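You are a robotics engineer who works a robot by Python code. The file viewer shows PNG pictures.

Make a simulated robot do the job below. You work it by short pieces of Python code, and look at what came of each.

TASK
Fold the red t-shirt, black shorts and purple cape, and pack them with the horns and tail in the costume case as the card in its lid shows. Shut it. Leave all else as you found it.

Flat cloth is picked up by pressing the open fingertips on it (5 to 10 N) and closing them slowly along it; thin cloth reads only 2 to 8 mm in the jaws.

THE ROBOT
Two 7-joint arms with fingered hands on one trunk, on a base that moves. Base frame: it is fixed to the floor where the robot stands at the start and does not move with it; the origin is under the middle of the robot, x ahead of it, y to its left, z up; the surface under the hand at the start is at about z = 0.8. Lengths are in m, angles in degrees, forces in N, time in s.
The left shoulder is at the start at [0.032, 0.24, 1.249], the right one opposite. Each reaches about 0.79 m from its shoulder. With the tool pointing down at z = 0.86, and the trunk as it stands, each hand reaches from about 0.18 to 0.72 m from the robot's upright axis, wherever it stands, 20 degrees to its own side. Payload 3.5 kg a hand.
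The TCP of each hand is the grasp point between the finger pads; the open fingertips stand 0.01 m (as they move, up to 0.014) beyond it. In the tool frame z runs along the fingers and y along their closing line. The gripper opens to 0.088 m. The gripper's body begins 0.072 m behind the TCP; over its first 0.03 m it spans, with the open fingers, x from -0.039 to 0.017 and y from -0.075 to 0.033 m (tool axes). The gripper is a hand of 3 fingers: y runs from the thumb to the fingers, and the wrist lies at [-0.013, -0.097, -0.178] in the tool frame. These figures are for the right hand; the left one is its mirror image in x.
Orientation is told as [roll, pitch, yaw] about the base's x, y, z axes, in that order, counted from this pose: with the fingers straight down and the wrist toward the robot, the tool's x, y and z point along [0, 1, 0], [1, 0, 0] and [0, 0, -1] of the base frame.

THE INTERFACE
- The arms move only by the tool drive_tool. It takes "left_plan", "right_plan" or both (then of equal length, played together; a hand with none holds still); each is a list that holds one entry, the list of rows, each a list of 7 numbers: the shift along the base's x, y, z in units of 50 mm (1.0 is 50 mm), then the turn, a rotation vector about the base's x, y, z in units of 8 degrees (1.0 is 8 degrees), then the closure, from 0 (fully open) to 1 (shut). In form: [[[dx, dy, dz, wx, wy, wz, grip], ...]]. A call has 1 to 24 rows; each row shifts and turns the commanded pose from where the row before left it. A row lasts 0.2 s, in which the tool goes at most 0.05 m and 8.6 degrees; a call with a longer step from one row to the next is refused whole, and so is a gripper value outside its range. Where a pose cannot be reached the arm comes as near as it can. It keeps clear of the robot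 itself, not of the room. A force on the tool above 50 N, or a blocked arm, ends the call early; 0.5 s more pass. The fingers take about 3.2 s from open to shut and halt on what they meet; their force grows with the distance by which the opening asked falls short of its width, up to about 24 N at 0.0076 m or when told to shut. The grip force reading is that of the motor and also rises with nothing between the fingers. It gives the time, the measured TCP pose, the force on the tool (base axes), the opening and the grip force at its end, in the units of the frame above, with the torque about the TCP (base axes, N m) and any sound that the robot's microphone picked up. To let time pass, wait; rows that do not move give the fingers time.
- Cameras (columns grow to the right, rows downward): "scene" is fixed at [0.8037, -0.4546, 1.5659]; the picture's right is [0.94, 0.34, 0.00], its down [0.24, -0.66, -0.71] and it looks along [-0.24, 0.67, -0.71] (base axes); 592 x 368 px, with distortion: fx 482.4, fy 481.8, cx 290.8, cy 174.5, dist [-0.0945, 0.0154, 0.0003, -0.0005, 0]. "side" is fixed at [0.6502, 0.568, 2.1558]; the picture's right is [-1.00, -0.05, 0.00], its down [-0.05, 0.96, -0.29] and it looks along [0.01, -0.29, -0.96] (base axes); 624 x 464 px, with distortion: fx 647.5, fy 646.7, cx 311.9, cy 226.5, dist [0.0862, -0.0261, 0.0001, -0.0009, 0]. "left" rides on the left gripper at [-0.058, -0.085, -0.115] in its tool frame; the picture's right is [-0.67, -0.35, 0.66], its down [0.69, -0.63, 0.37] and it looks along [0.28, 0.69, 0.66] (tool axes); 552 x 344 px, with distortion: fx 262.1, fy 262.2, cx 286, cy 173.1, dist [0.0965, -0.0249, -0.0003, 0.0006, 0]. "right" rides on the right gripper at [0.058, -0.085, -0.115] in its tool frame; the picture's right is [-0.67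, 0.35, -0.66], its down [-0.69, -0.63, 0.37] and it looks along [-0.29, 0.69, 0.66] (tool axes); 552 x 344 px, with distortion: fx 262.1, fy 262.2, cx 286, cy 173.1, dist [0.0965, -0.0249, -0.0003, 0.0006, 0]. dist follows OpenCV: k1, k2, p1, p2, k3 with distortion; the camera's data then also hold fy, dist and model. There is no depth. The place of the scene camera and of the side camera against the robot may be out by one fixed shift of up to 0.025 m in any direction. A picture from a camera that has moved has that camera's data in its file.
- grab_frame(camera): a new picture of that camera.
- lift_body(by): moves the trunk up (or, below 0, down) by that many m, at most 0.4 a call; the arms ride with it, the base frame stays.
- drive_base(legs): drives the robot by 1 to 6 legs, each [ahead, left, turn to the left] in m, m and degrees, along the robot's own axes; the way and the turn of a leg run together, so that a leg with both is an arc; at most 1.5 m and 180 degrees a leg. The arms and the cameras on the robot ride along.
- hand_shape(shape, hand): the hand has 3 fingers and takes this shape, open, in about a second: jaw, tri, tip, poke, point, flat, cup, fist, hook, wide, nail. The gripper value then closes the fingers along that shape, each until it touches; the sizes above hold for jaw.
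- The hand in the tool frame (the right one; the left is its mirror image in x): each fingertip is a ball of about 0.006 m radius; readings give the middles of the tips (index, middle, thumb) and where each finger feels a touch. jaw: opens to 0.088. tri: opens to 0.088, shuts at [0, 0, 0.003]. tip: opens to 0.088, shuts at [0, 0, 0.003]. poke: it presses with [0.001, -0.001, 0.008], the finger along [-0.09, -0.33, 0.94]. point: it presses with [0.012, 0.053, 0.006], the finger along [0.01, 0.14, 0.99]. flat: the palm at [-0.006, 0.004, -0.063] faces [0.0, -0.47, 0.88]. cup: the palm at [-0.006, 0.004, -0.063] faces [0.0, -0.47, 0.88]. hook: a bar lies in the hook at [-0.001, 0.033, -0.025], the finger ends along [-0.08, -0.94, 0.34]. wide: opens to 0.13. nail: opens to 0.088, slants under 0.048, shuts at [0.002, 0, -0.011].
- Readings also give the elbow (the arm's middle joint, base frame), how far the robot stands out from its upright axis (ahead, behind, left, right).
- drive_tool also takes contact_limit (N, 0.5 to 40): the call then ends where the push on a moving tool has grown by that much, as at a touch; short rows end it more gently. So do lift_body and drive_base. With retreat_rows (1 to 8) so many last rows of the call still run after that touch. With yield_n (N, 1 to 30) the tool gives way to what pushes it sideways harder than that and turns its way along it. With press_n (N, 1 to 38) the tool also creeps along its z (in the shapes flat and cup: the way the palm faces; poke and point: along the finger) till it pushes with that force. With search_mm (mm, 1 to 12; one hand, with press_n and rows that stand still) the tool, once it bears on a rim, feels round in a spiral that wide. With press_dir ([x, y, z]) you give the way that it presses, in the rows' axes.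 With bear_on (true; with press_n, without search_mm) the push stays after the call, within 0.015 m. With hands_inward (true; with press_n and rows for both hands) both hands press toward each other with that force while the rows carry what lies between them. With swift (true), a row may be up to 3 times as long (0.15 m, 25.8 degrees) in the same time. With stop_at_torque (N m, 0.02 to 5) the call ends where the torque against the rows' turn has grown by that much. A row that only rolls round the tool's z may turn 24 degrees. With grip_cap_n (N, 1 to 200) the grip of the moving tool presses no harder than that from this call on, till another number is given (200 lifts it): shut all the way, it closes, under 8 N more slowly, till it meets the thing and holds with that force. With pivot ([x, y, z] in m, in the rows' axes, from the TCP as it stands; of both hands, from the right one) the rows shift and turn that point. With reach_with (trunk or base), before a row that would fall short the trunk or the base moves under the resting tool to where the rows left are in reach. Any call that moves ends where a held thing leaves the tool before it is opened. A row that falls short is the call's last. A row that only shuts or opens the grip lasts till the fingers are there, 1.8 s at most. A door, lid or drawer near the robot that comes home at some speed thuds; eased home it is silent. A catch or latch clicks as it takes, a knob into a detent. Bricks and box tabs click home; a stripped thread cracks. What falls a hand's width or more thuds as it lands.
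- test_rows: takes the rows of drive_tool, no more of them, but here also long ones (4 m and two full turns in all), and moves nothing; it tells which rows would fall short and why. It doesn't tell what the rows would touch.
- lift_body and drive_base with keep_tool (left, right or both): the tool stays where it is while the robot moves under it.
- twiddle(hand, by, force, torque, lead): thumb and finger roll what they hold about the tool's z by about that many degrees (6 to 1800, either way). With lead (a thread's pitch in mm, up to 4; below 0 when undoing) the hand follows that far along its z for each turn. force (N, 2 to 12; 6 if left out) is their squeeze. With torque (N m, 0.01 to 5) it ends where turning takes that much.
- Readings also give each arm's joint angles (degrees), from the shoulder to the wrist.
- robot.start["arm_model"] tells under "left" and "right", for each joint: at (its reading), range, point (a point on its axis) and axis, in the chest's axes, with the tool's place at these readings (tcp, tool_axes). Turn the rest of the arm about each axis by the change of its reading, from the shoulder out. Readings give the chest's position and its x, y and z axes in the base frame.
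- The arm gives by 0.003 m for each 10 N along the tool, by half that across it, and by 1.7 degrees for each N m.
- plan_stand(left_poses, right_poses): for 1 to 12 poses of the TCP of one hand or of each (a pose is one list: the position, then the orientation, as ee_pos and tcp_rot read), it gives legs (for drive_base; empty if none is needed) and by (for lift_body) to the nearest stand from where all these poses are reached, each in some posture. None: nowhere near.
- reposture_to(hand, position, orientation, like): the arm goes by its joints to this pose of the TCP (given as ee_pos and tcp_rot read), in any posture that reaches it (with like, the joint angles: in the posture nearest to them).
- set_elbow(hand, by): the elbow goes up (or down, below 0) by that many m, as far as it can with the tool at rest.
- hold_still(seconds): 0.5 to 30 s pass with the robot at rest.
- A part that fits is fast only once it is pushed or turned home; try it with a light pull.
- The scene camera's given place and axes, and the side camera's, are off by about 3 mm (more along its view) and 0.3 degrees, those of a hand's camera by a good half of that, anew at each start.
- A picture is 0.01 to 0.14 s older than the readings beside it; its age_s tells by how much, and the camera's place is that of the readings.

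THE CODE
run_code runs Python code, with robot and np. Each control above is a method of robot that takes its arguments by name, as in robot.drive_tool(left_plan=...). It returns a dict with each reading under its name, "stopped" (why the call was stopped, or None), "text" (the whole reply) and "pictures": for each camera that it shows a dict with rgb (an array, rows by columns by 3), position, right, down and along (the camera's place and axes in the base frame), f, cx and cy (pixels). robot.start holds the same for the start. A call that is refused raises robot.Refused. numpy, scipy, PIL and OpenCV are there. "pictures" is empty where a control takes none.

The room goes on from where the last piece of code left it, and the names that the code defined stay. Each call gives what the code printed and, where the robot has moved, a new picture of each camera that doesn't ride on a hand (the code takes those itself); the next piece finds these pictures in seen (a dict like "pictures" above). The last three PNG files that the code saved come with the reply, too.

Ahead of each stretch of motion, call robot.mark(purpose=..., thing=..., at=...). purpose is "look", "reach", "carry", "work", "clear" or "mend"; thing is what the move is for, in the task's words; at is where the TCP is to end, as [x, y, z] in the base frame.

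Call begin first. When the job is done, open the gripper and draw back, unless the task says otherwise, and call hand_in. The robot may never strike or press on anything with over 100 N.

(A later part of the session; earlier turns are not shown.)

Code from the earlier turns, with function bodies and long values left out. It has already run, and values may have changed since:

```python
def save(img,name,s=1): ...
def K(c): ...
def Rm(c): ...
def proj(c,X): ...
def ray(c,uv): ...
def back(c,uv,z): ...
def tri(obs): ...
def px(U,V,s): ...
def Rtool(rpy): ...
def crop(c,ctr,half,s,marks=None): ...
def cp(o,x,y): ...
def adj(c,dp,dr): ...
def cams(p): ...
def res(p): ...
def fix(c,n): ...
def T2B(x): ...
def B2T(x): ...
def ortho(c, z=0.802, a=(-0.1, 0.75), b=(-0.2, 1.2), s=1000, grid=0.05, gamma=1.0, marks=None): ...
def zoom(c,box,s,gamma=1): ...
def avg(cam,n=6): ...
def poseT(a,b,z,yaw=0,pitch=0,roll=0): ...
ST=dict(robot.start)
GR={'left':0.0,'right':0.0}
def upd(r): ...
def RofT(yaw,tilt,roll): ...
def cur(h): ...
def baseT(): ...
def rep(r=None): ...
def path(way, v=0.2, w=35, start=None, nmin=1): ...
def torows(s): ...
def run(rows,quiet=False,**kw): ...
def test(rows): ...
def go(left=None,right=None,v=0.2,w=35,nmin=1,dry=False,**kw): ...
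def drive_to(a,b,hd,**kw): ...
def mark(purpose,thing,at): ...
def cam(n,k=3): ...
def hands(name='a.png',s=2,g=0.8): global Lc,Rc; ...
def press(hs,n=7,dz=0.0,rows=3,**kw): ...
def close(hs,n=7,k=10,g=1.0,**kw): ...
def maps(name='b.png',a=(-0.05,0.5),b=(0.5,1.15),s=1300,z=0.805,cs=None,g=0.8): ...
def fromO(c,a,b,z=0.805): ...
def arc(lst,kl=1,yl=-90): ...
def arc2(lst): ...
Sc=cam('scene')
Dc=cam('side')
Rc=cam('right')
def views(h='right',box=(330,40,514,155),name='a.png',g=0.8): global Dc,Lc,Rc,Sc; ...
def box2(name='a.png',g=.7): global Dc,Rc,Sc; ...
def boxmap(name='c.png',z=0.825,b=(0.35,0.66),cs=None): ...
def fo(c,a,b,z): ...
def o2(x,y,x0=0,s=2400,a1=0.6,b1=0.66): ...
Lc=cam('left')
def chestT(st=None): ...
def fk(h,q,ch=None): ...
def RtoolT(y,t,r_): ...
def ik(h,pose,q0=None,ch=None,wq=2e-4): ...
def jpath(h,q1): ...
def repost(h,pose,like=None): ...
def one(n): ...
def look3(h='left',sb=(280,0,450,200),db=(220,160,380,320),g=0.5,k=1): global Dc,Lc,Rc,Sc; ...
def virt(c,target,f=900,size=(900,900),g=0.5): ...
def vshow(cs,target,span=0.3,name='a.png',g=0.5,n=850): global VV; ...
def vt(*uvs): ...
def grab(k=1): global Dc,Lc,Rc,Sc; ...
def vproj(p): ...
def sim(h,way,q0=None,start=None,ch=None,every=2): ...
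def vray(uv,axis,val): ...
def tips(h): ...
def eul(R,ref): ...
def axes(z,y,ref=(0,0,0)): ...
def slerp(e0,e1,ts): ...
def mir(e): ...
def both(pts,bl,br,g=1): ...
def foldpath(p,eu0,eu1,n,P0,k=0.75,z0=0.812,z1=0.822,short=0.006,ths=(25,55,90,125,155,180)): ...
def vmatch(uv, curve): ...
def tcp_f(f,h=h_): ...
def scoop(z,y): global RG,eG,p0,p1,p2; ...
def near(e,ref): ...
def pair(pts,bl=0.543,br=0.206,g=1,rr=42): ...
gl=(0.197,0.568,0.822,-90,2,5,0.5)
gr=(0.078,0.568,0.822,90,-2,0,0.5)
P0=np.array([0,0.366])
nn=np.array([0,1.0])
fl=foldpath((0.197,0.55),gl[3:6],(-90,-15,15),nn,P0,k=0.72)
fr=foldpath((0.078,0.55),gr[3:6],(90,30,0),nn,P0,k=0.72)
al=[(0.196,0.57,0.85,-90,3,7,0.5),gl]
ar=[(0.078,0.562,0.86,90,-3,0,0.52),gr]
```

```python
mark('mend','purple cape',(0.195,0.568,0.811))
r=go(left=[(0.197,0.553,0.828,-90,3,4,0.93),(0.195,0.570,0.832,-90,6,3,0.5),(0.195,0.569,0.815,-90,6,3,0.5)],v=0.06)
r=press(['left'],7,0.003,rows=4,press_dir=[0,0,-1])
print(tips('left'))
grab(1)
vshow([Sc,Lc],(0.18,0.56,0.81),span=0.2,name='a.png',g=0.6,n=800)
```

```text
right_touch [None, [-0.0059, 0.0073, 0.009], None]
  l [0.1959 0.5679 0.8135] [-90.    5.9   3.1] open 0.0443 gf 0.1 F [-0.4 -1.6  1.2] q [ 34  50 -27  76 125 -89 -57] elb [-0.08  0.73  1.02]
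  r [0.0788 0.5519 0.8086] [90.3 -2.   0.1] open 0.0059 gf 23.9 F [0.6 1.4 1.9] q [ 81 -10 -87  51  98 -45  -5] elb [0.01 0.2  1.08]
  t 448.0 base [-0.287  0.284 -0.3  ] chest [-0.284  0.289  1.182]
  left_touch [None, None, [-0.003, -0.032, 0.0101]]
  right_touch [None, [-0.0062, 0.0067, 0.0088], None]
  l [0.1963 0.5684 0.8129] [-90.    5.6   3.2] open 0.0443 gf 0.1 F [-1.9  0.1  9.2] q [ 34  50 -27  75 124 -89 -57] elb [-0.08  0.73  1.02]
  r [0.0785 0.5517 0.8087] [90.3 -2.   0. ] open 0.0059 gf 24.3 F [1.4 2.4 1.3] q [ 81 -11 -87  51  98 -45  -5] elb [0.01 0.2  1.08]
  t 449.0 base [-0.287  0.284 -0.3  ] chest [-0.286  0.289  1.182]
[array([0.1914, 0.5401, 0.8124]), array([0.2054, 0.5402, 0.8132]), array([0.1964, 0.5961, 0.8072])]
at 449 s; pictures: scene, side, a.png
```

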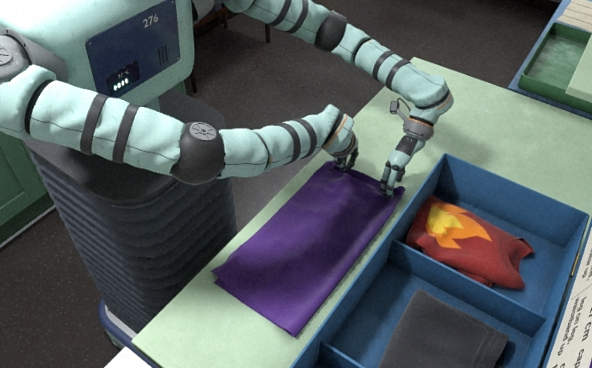

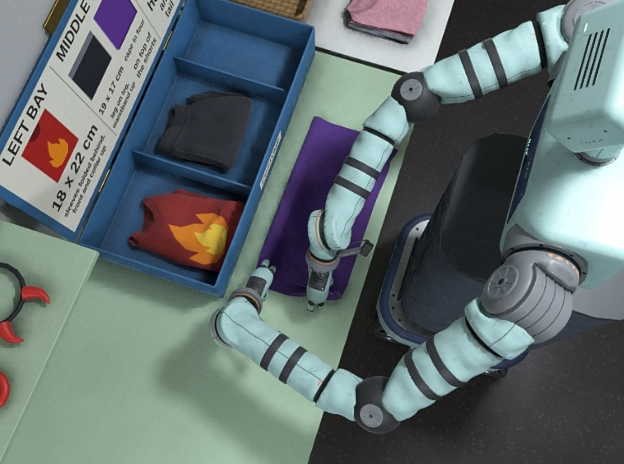

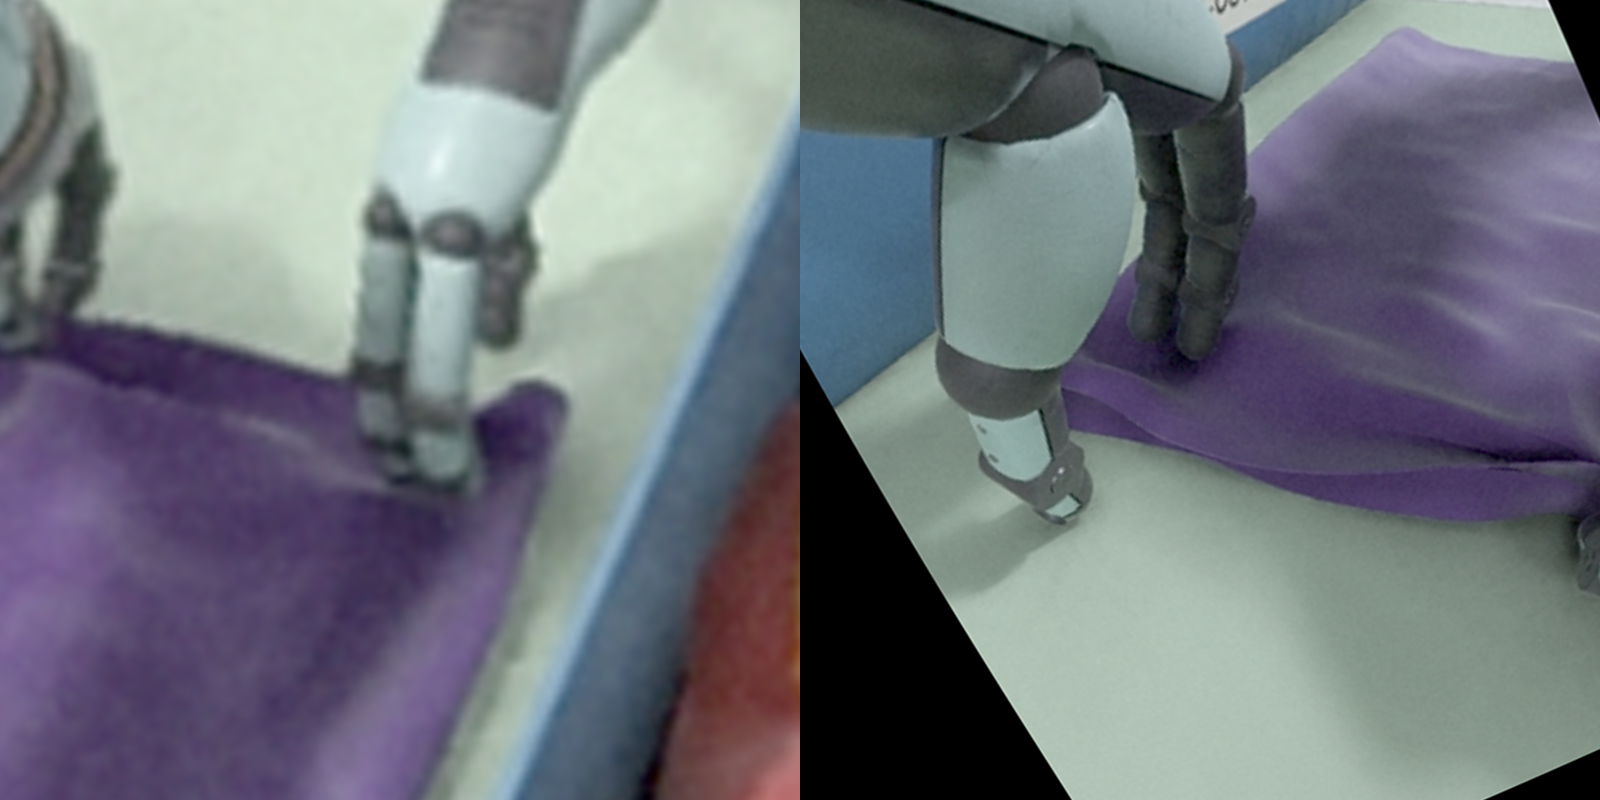

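```python
W=[(0.1963,0.5665,0.8116,-90,4,3,0.6),(0.1963,0.5635,0.8114,-90,5,3,0.72),(0.1963,0.5595,0.8113,-90,7.5,3,0.85),(0.1963,0.5565,0.8112,-90,10,3,0.95),(0.1963,0.556,0.8112,-90,10,3,1.0)]
r=go(left=W,nmin=12,press_n=7,press_dir=[0,0,-1])
r=close(['left'],0,1,1.0)
grab(1)
vshow([Sc,Lc],(0.18,0.56,0.81),span=0.2,name='a.png',g=0.6,n=800)
```

```text
right_touch [None, [-0.0057, 0.0069, 0.0088], None]
  l [0.1957 0.5546 0.8083] [-89.9  10.8   2.9] open 0.0041 gf 24.3 F [-2.3 -0.   8.1] q [ 33  48 -26  73 128 -89 -60] elb [-0.08  0.72  1.01]
  r [0.0789 0.5516 0.8088] [90.3 -2.   0. ] open 0.0059 gf 23.9 F [2.3 2.6 1.6] q [ 81 -11 -87  51  98 -45  -5] elb [0.01 0.2  1.08]
  t 451.9 base [-0.287  0.284 -0.3  ] chest [-0.285  0.289  1.182]
  right_touch [None, [-0.0052, 0.0066, 0.0089], None]
  l [0.1953 0.5551 0.8089] [-89.9  10.8   3. ] open 0.0019 gf 24.6 F [-3.   0.7  8.6] q [ 33  48 -26  73 128 -89 -60] elb [-0.08  0.72  1.01]
  r [0.079  0.5515 0.8089] [90.3 -2.   0. ] open 0.0057 gf 24.2 F [3.4 2.7 0.9] q [ 81 -10 -87  51  98 -45  -5] elb [0.01 0.2  1.08]
  t 452.9 base [-0.287  0.284 -0.3  ] chest [-0.286  0.289  1.182]
at 453 s; pictures: scene, side, a.png
```

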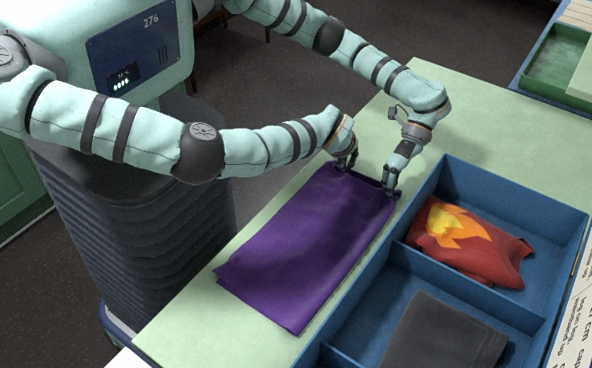

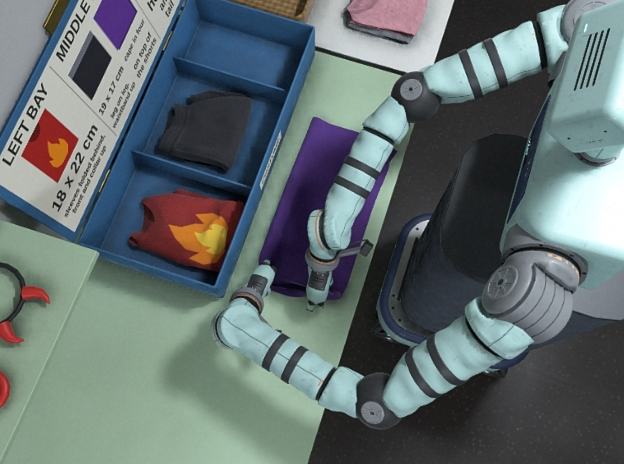

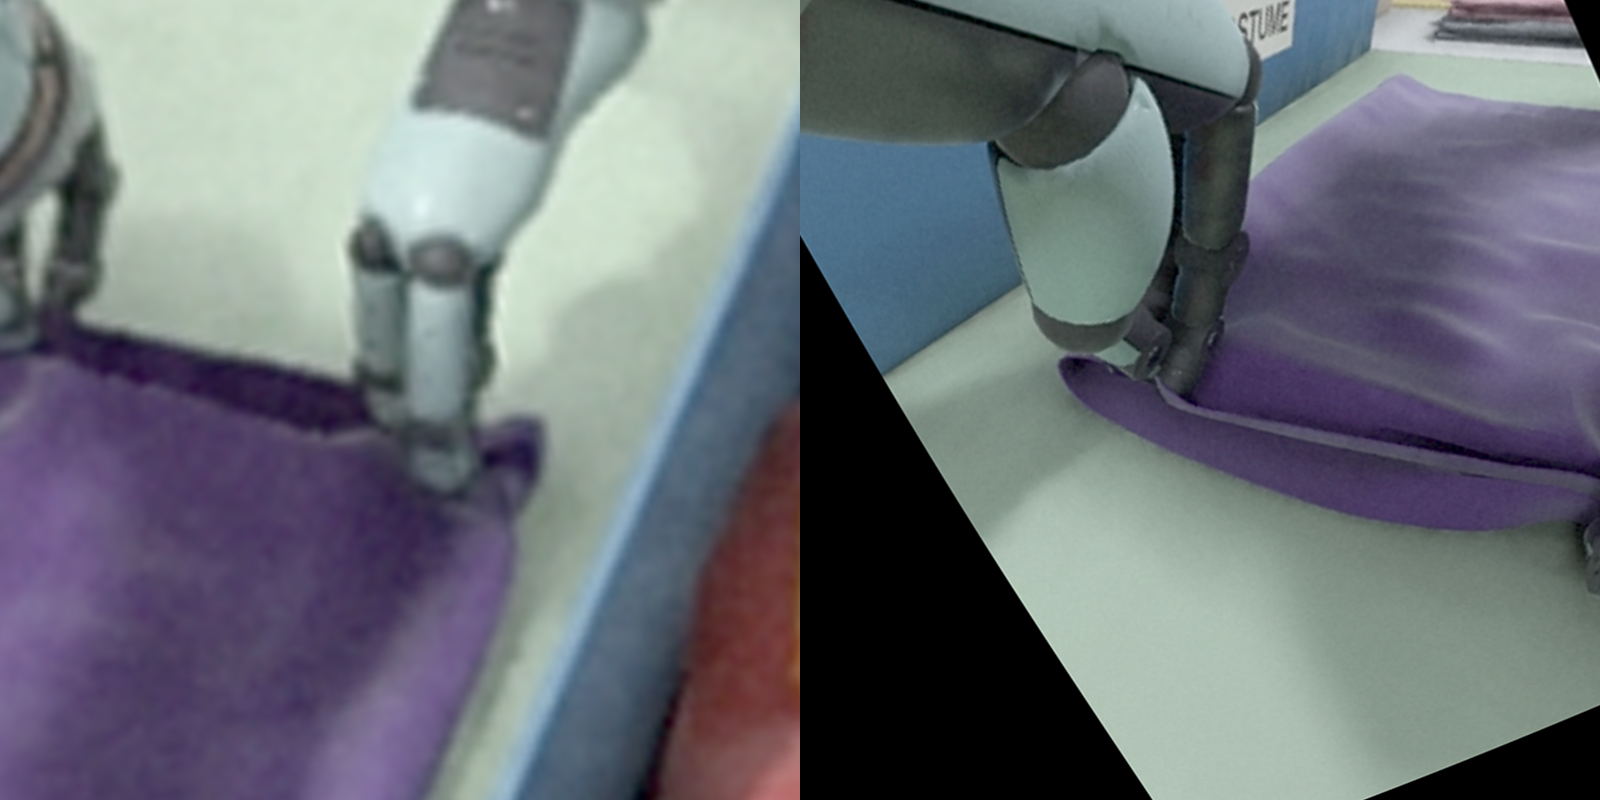

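```python
P0=np.array([0,0.366]);nn=np.array([0,1.])
FL=foldpath((0.196,0.555),(-90,10,3),(-90,-15,15),nn,P0,k=0.72,ths=(12,25,55,90,125,160,180))
FR=foldpath((0.078,0.552),(90,-2,0),(90,30,0),nn,P0,k=0.72,ths=(12,25,55,90,125,160,180))
for x,y in zip(FL,FR): print(np.round(x,3),np.round(y,3))
mark('work','purple cape',FL[-1][:3])
r=go(left=FL[:2],right=FR[:2],v=0.07)
grab(1)
vshow([Sc,Dc,Lc,Rc],(0.14,0.53,0.85),span=0.28,name='a.png',g=0.6,n=750)
```

```text
[  0.196   0.55    0.841 -90.      8.333   3.8     1.   ] [ 0.078  0.548  0.841 90.     0.133  0.     1.   ]
[  0.196   0.537   0.871 -90.      6.528   4.667   1.   ] [ 0.078  0.534  0.87  90.     2.444  0.     1.   ]
[  0.196   0.473   0.927 -90.      2.361   6.667   1.   ] [ 0.078  0.472  0.925 90.     7.778  0.     1.   ]
[  0.196   0.366   0.953 -90.     -2.5     9.      1.   ] [ 0.078  0.366  0.951 90.    14.     0.     1.   ]
[  0.196   0.26    0.93  -90.     -7.361  11.333   1.   ] [ 0.078  0.262  0.929 90.    20.222  0.     1.   ]
[  0.196   0.193   0.867 -90.    -12.222  13.667   1.   ] [ 0.078  0.196  0.867 90.    26.444  0.     1.   ]
[  0.196   0.183   0.822 -90.    -15.     15.      1.   ] [ 0.078  0.186  0.822 90.    30.     0.     1.   ]
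  l [0.1953 0.5375 0.867 ] [-90.    6.1   4.1] open 0.0014 gf 23.9 F [-4.   0.8  0.4] q [ 36  54 -28  86 125 -87 -47] elb [-0.08  0.74  1.04]
  r [0.0783 0.5339 0.869 ] [89.8  2.7  0. ] open 0.0043 gf 23.9 F [ 3.2  1.4 -1.8] q [ 86   1 -86  71  93 -43   8] elb [0.05 0.15 1.12]
  t 454.6 base [-0.287  0.284 -0.3  ] chest [-0.284  0.289  1.181]
at 455 s; pictures: scene, side, a.png
```

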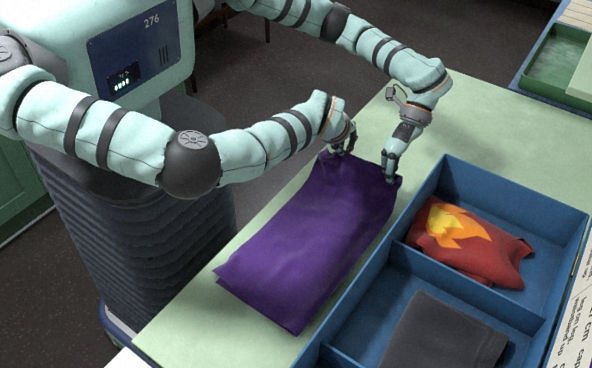

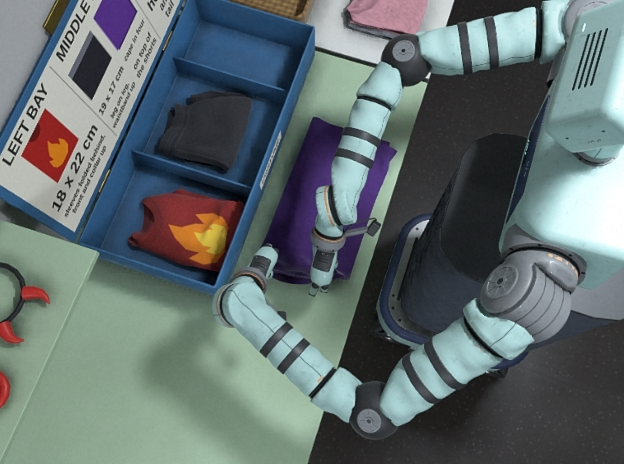

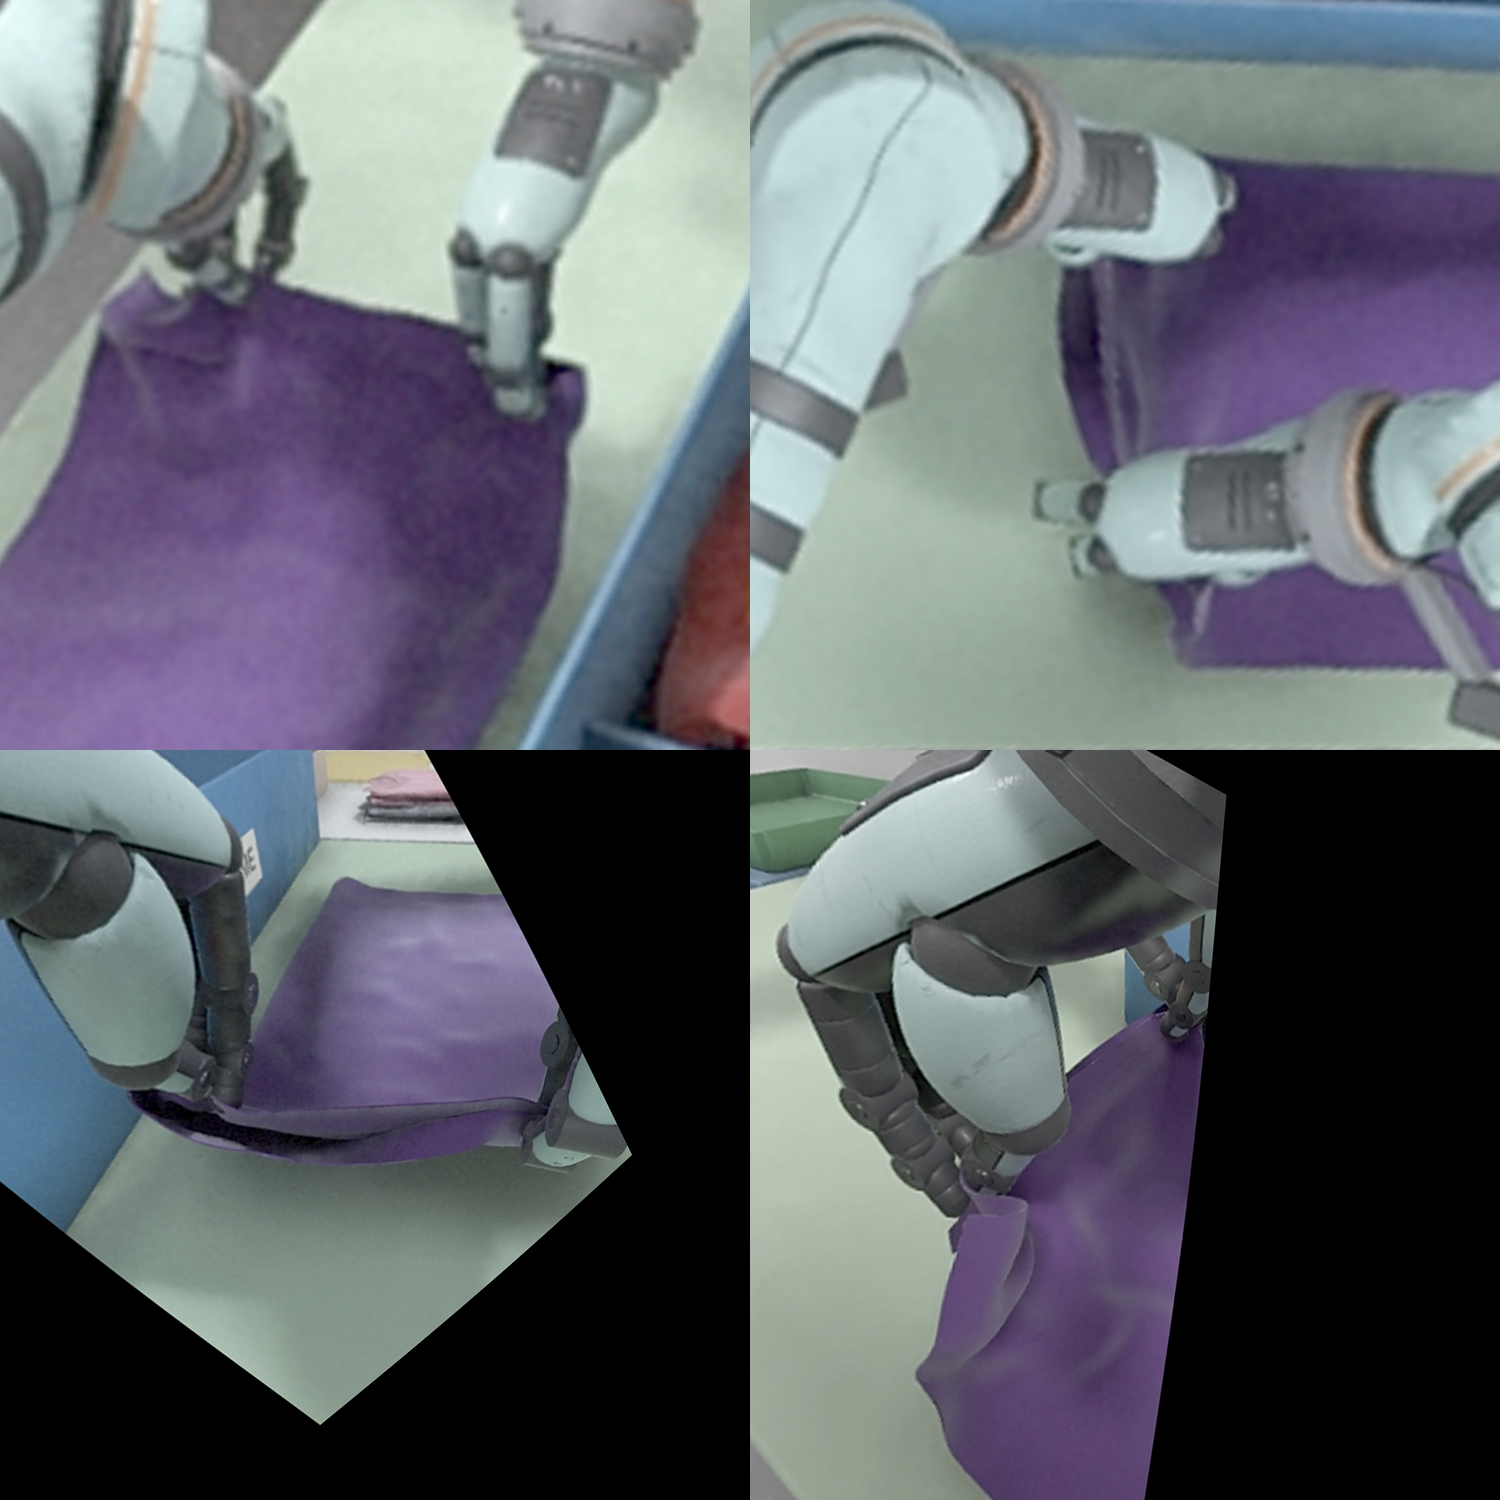

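```python
r=go(left=FL[2:6],right=FR[2:6],v=0.12)
grab(1)
vshow([Sc,Dc,Lc,Rc],(0.14,0.23,0.83),span=0.36,name='a.png',g=0.6,n=800)
maps('b.png',a=(-0.05,0.35),b=(0.05,0.55),s=1600)
```

```text
l [0.1958 0.191  0.8685] [-90.1 -12.2  13.8] open 0.0008 gf 24.2 F [-4.9 -0.4  2.2] q [ 67  13 -59  78  80 -80  -3] elb [0.04 0.51 1.05]
  r [0.078  0.1941 0.8681] [90.2 26.6 -0.2] open 0.0041 gf 24.3 F [ 5.8  2.3 -0.4] q [ 41  62 -59 112 133 -40 -63] elb [-0.09 -0.19  1.06]
  t 458.7 base [-0.287  0.284 -0.3  ] chest [-0.284  0.286  1.182]
at 459 s; pictures: scene, side, a.png, b.png
```

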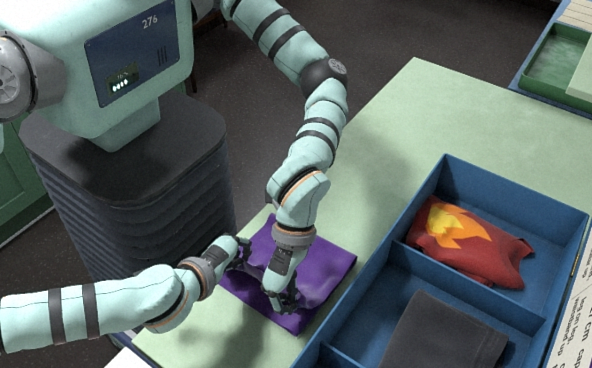

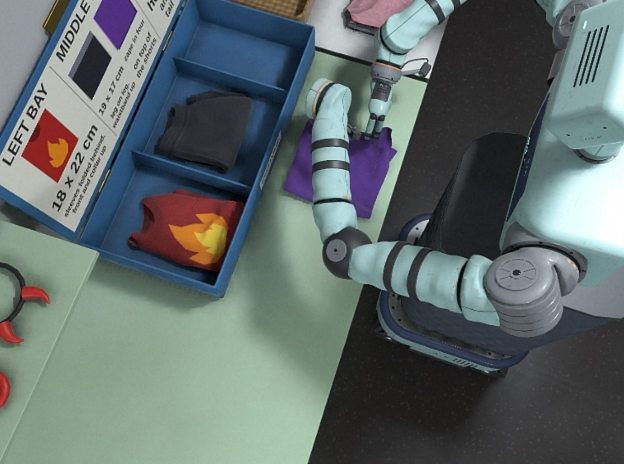

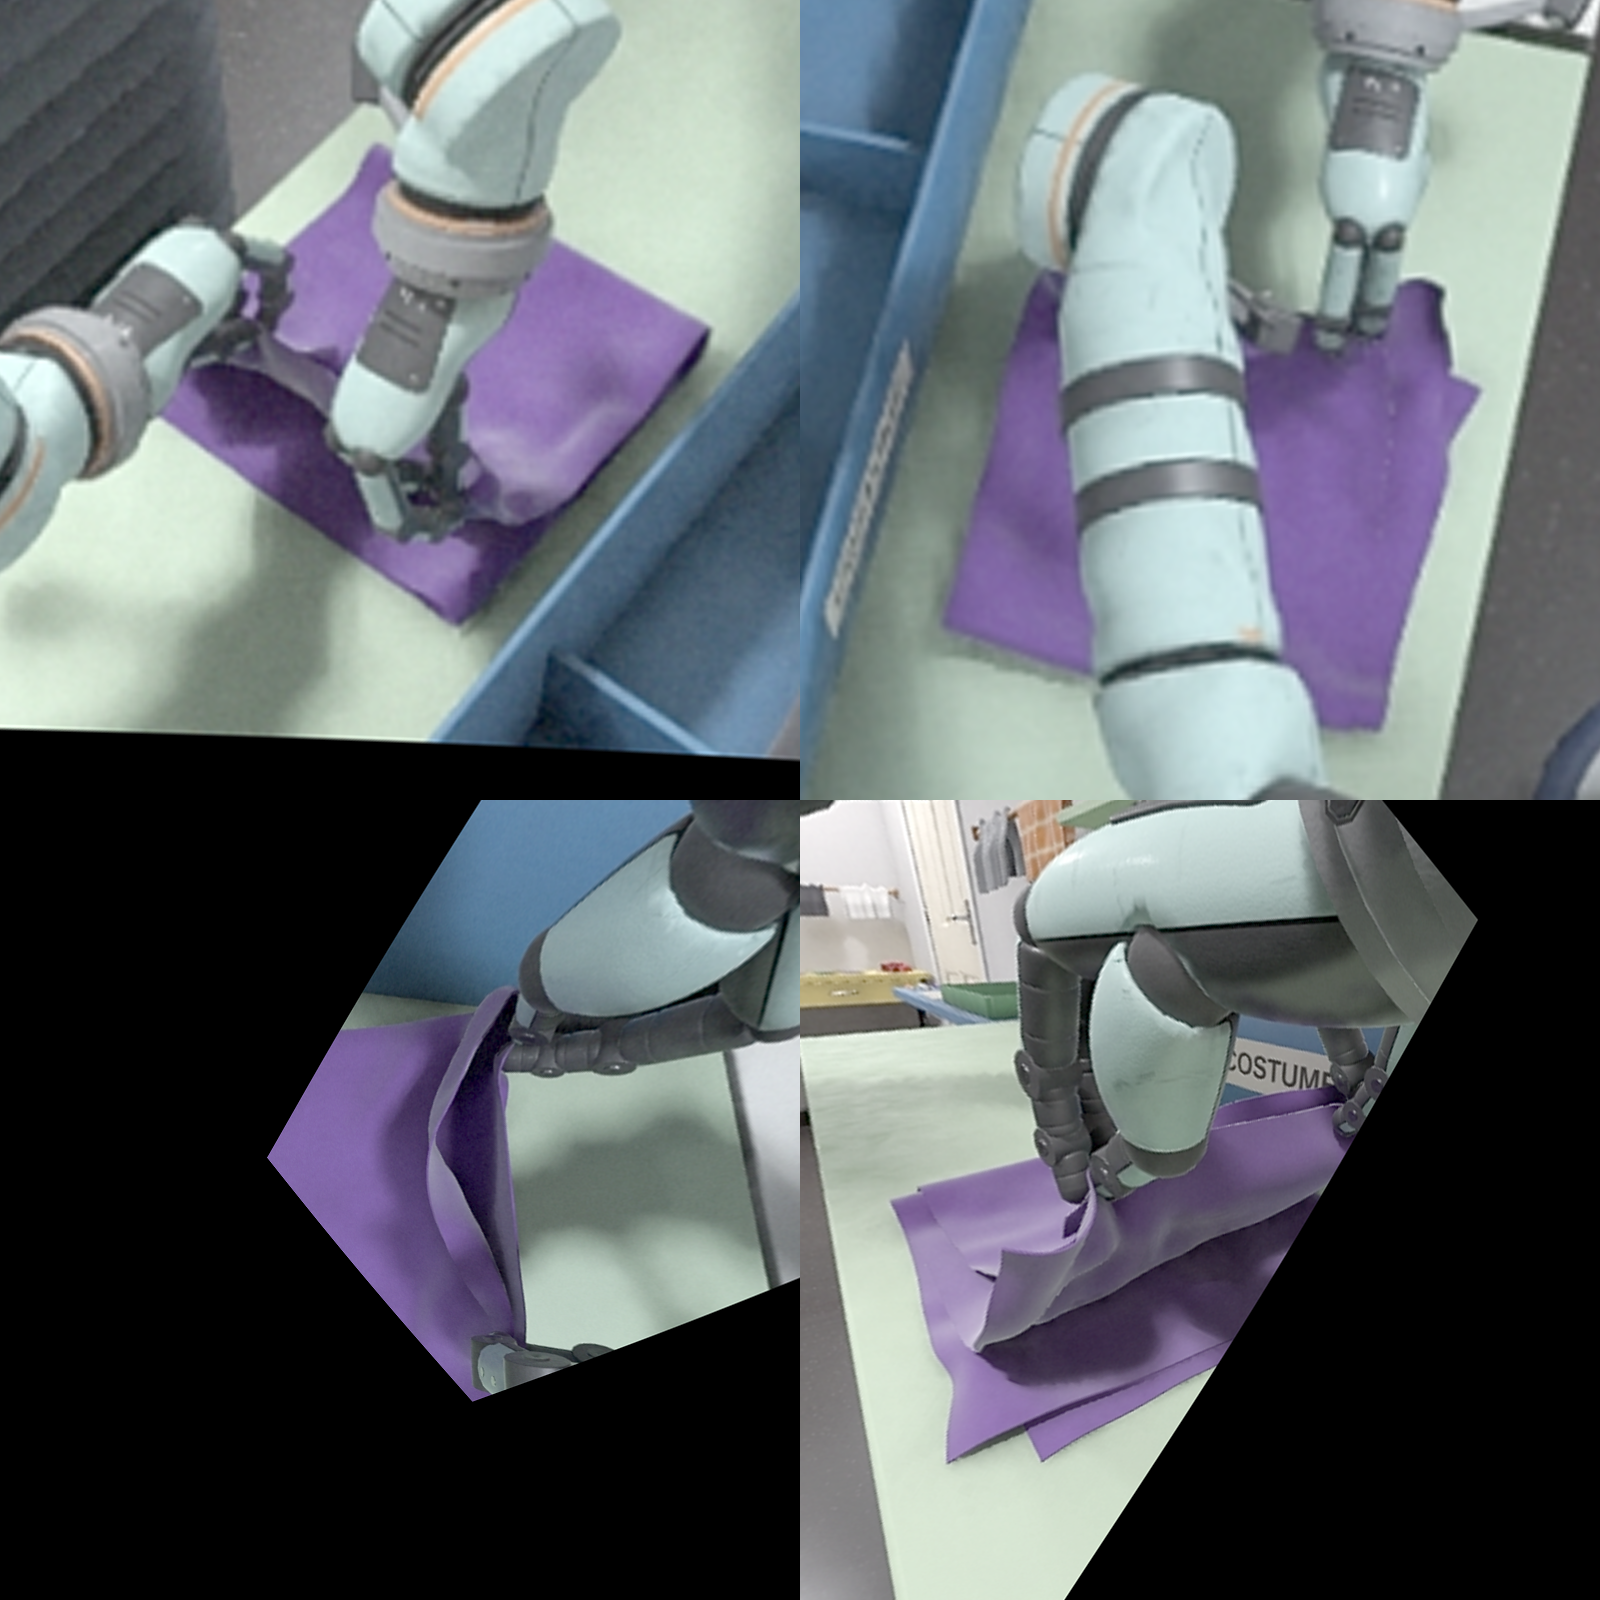

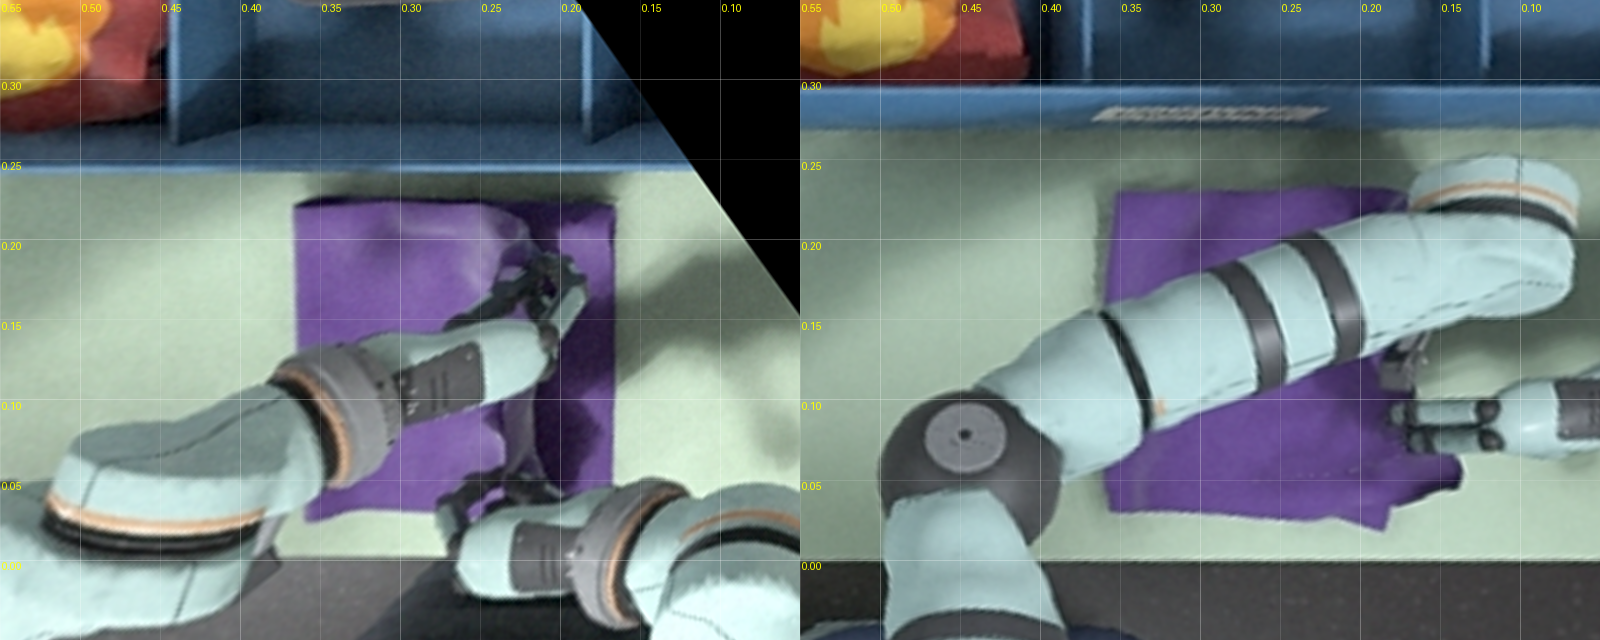

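```python
r=go(left=[(0.196,0.184,0.842,-90,-14,14,1),(0.196,0.184,0.824,-90,-15,15,1)],right=[(0.078,0.187,0.842,90,28,0,1),(0.078,0.187,0.824,90,30,0,1)],v=0.06)
grab(1)
vshow([Sc,Dc,Lc,Rc],(0.14,0.21,0.82),span=0.30,name='a.png',g=0.6,n=800)
```

```text
l [0.1959 0.1841 0.8238] [-90.  -14.8  14.9] open 0.0008 gf 24.1 F [-4.4 -0.2  1.4] q [ 65   9 -62  71  74 -76  -7] elb [0.03 0.49 1.03]
  r [0.0786 0.1878 0.8242] [90.  29.8  0.1] open 0.0038 gf 24.3 F [3.7 1.1 1.3] q [ 34  56 -56 103 140 -44 -75] elb [-0.1  -0.17  1.03]
  t 460.2 base [-0.287  0.284 -0.3  ] chest [-0.284  0.286  1.182]
at 460 s; pictures: scene, side, a.png
```

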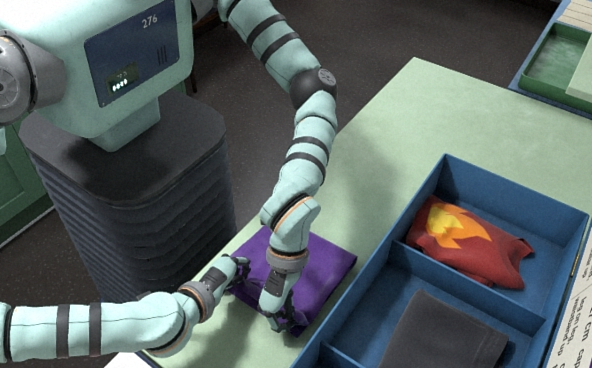

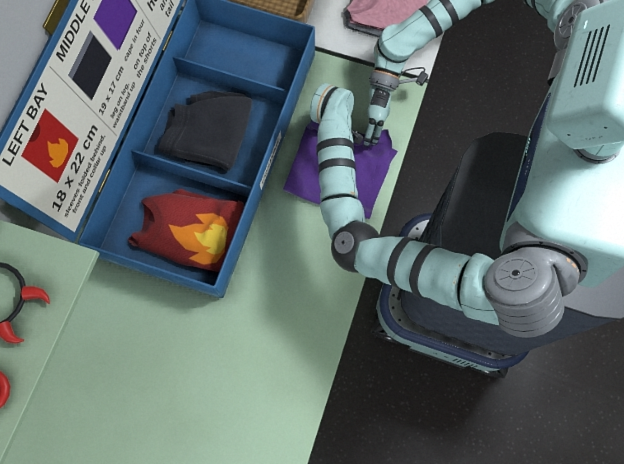

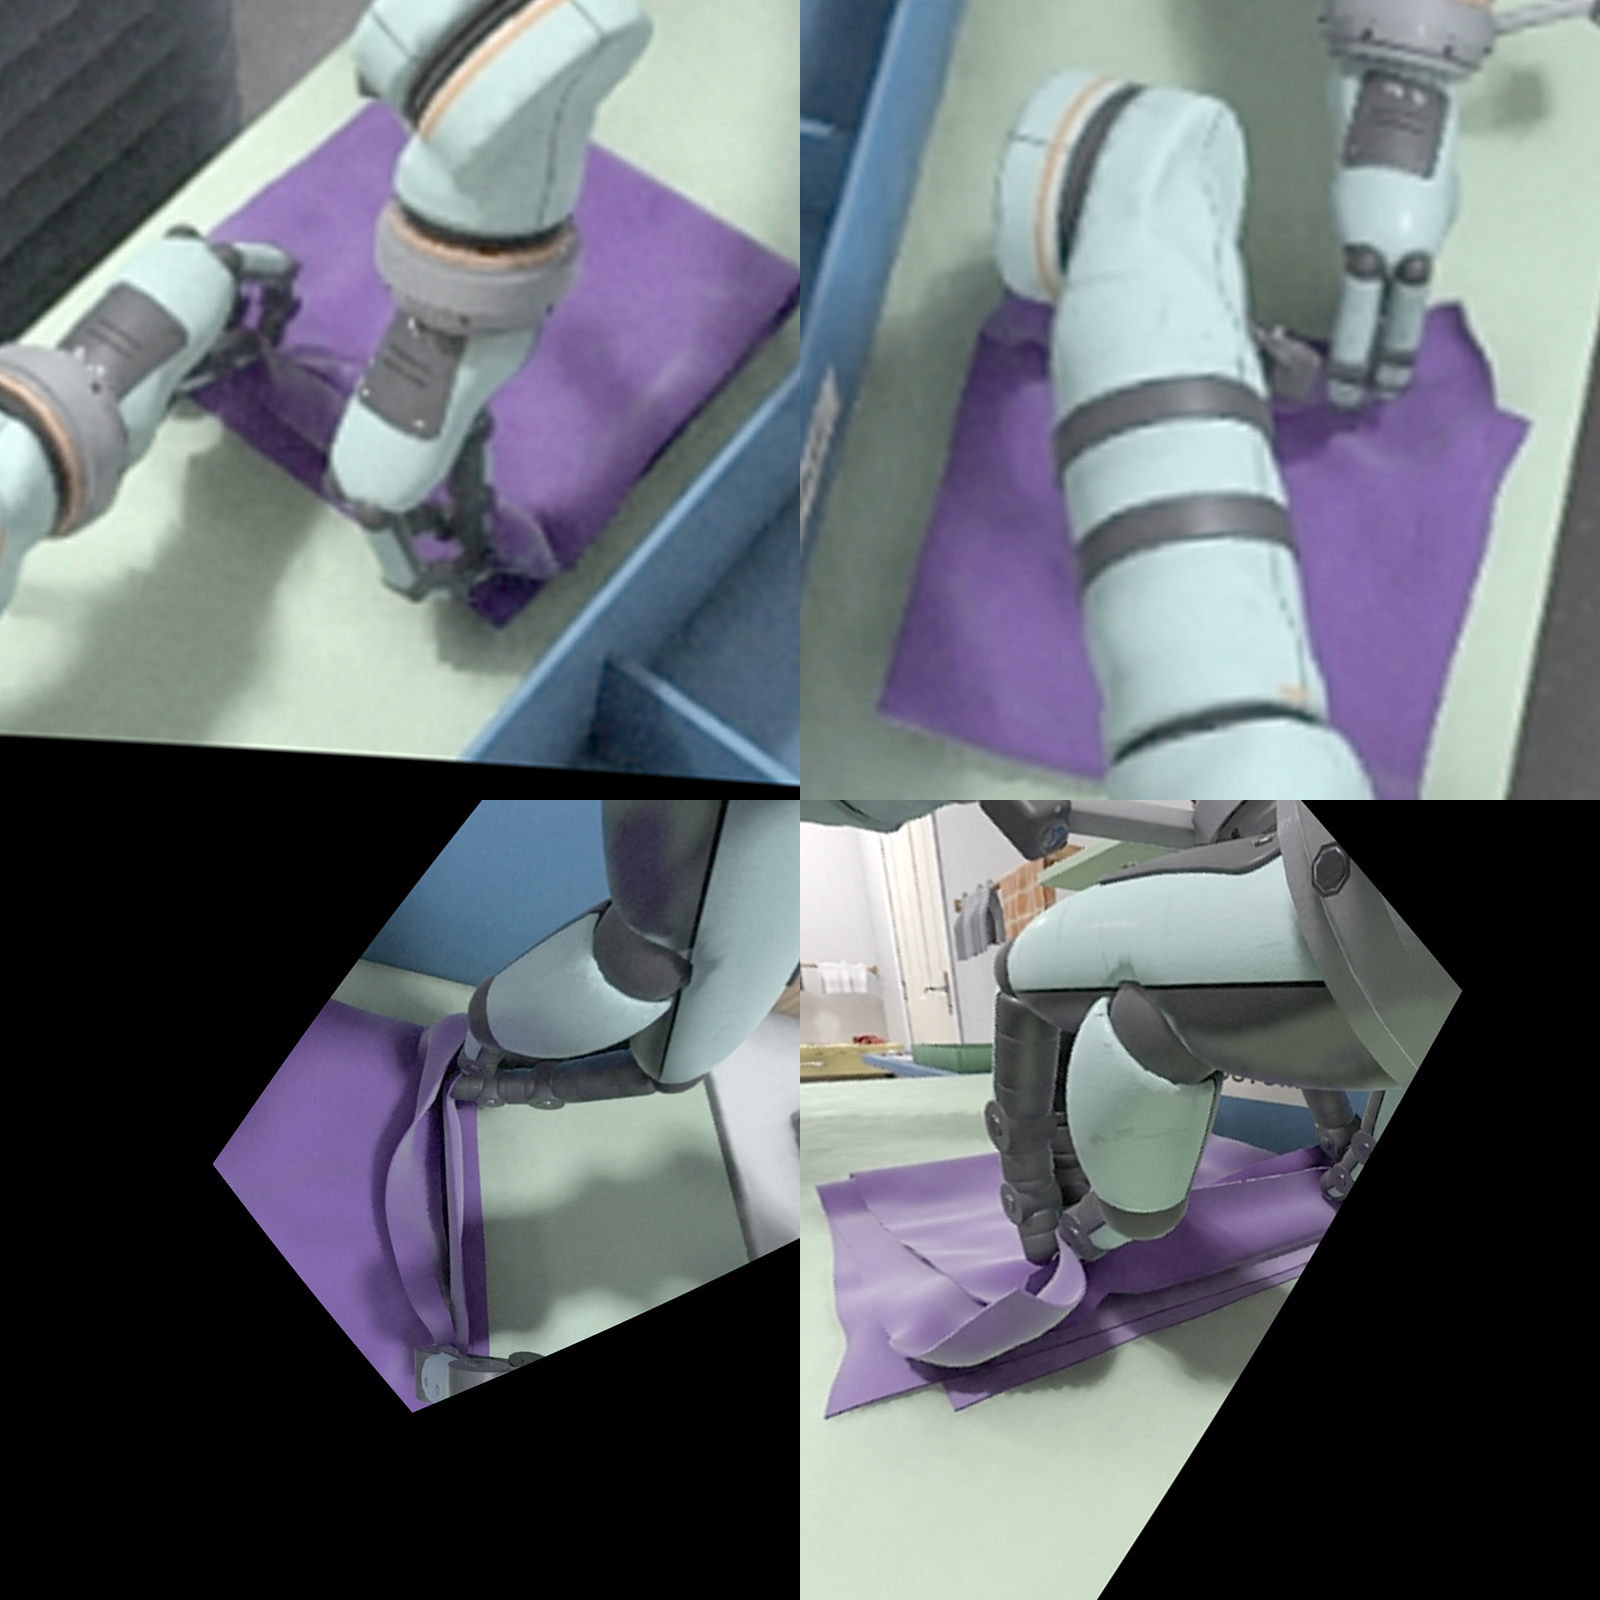

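```python
mark('clear','purple cape',(0.196,0.14,0.87))
r=go(left=[(0.196,0.171,0.824,-90,-12,15,0.72),(0.196,0.140,0.824,-90,-10,15,0.72),(0.19,0.128,0.86,-90,-10,15,0.72)],
     right=[(0.078,0.175,0.826,90,28,0,0.72),(0.078,0.142,0.824,90,22,0,0.72),(0.072,0.125,0.86,90,22,0,0.72)],v=0.05)
grab(1)
vshow([Sc,Dc,Lc,Rc],(0.14,0.23,0.82),span=0.34,name='a.png',g=0.6,n=800)
maps('b.png',a=(-0.05,0.35),b=(0.05,0.55),s=1600,z=0.81)
```

```text
l [0.1908 0.1301 0.8603] [-89.8 -10.5  15.4] open 0.0246 gf 0.0 F [-2.9  0.3  1.3] q [ 69   3 -60  68  74 -75  -4] elb [0.03 0.46 1.05]
  r [0.0716 0.1267 0.8582] [89.8 22.1 -0. ] open 0.0259 gf 0.0 F [0.3 0.9 0. ] q [ 36  70 -56 111 139 -46 -69] elb [-0.11 -0.21  1.09]
  t 463.6 base [-0.287  0.284 -0.3  ] chest [-0.284  0.286  1.181]
at 464 s; pictures: scene, side, a.png, b.png
```

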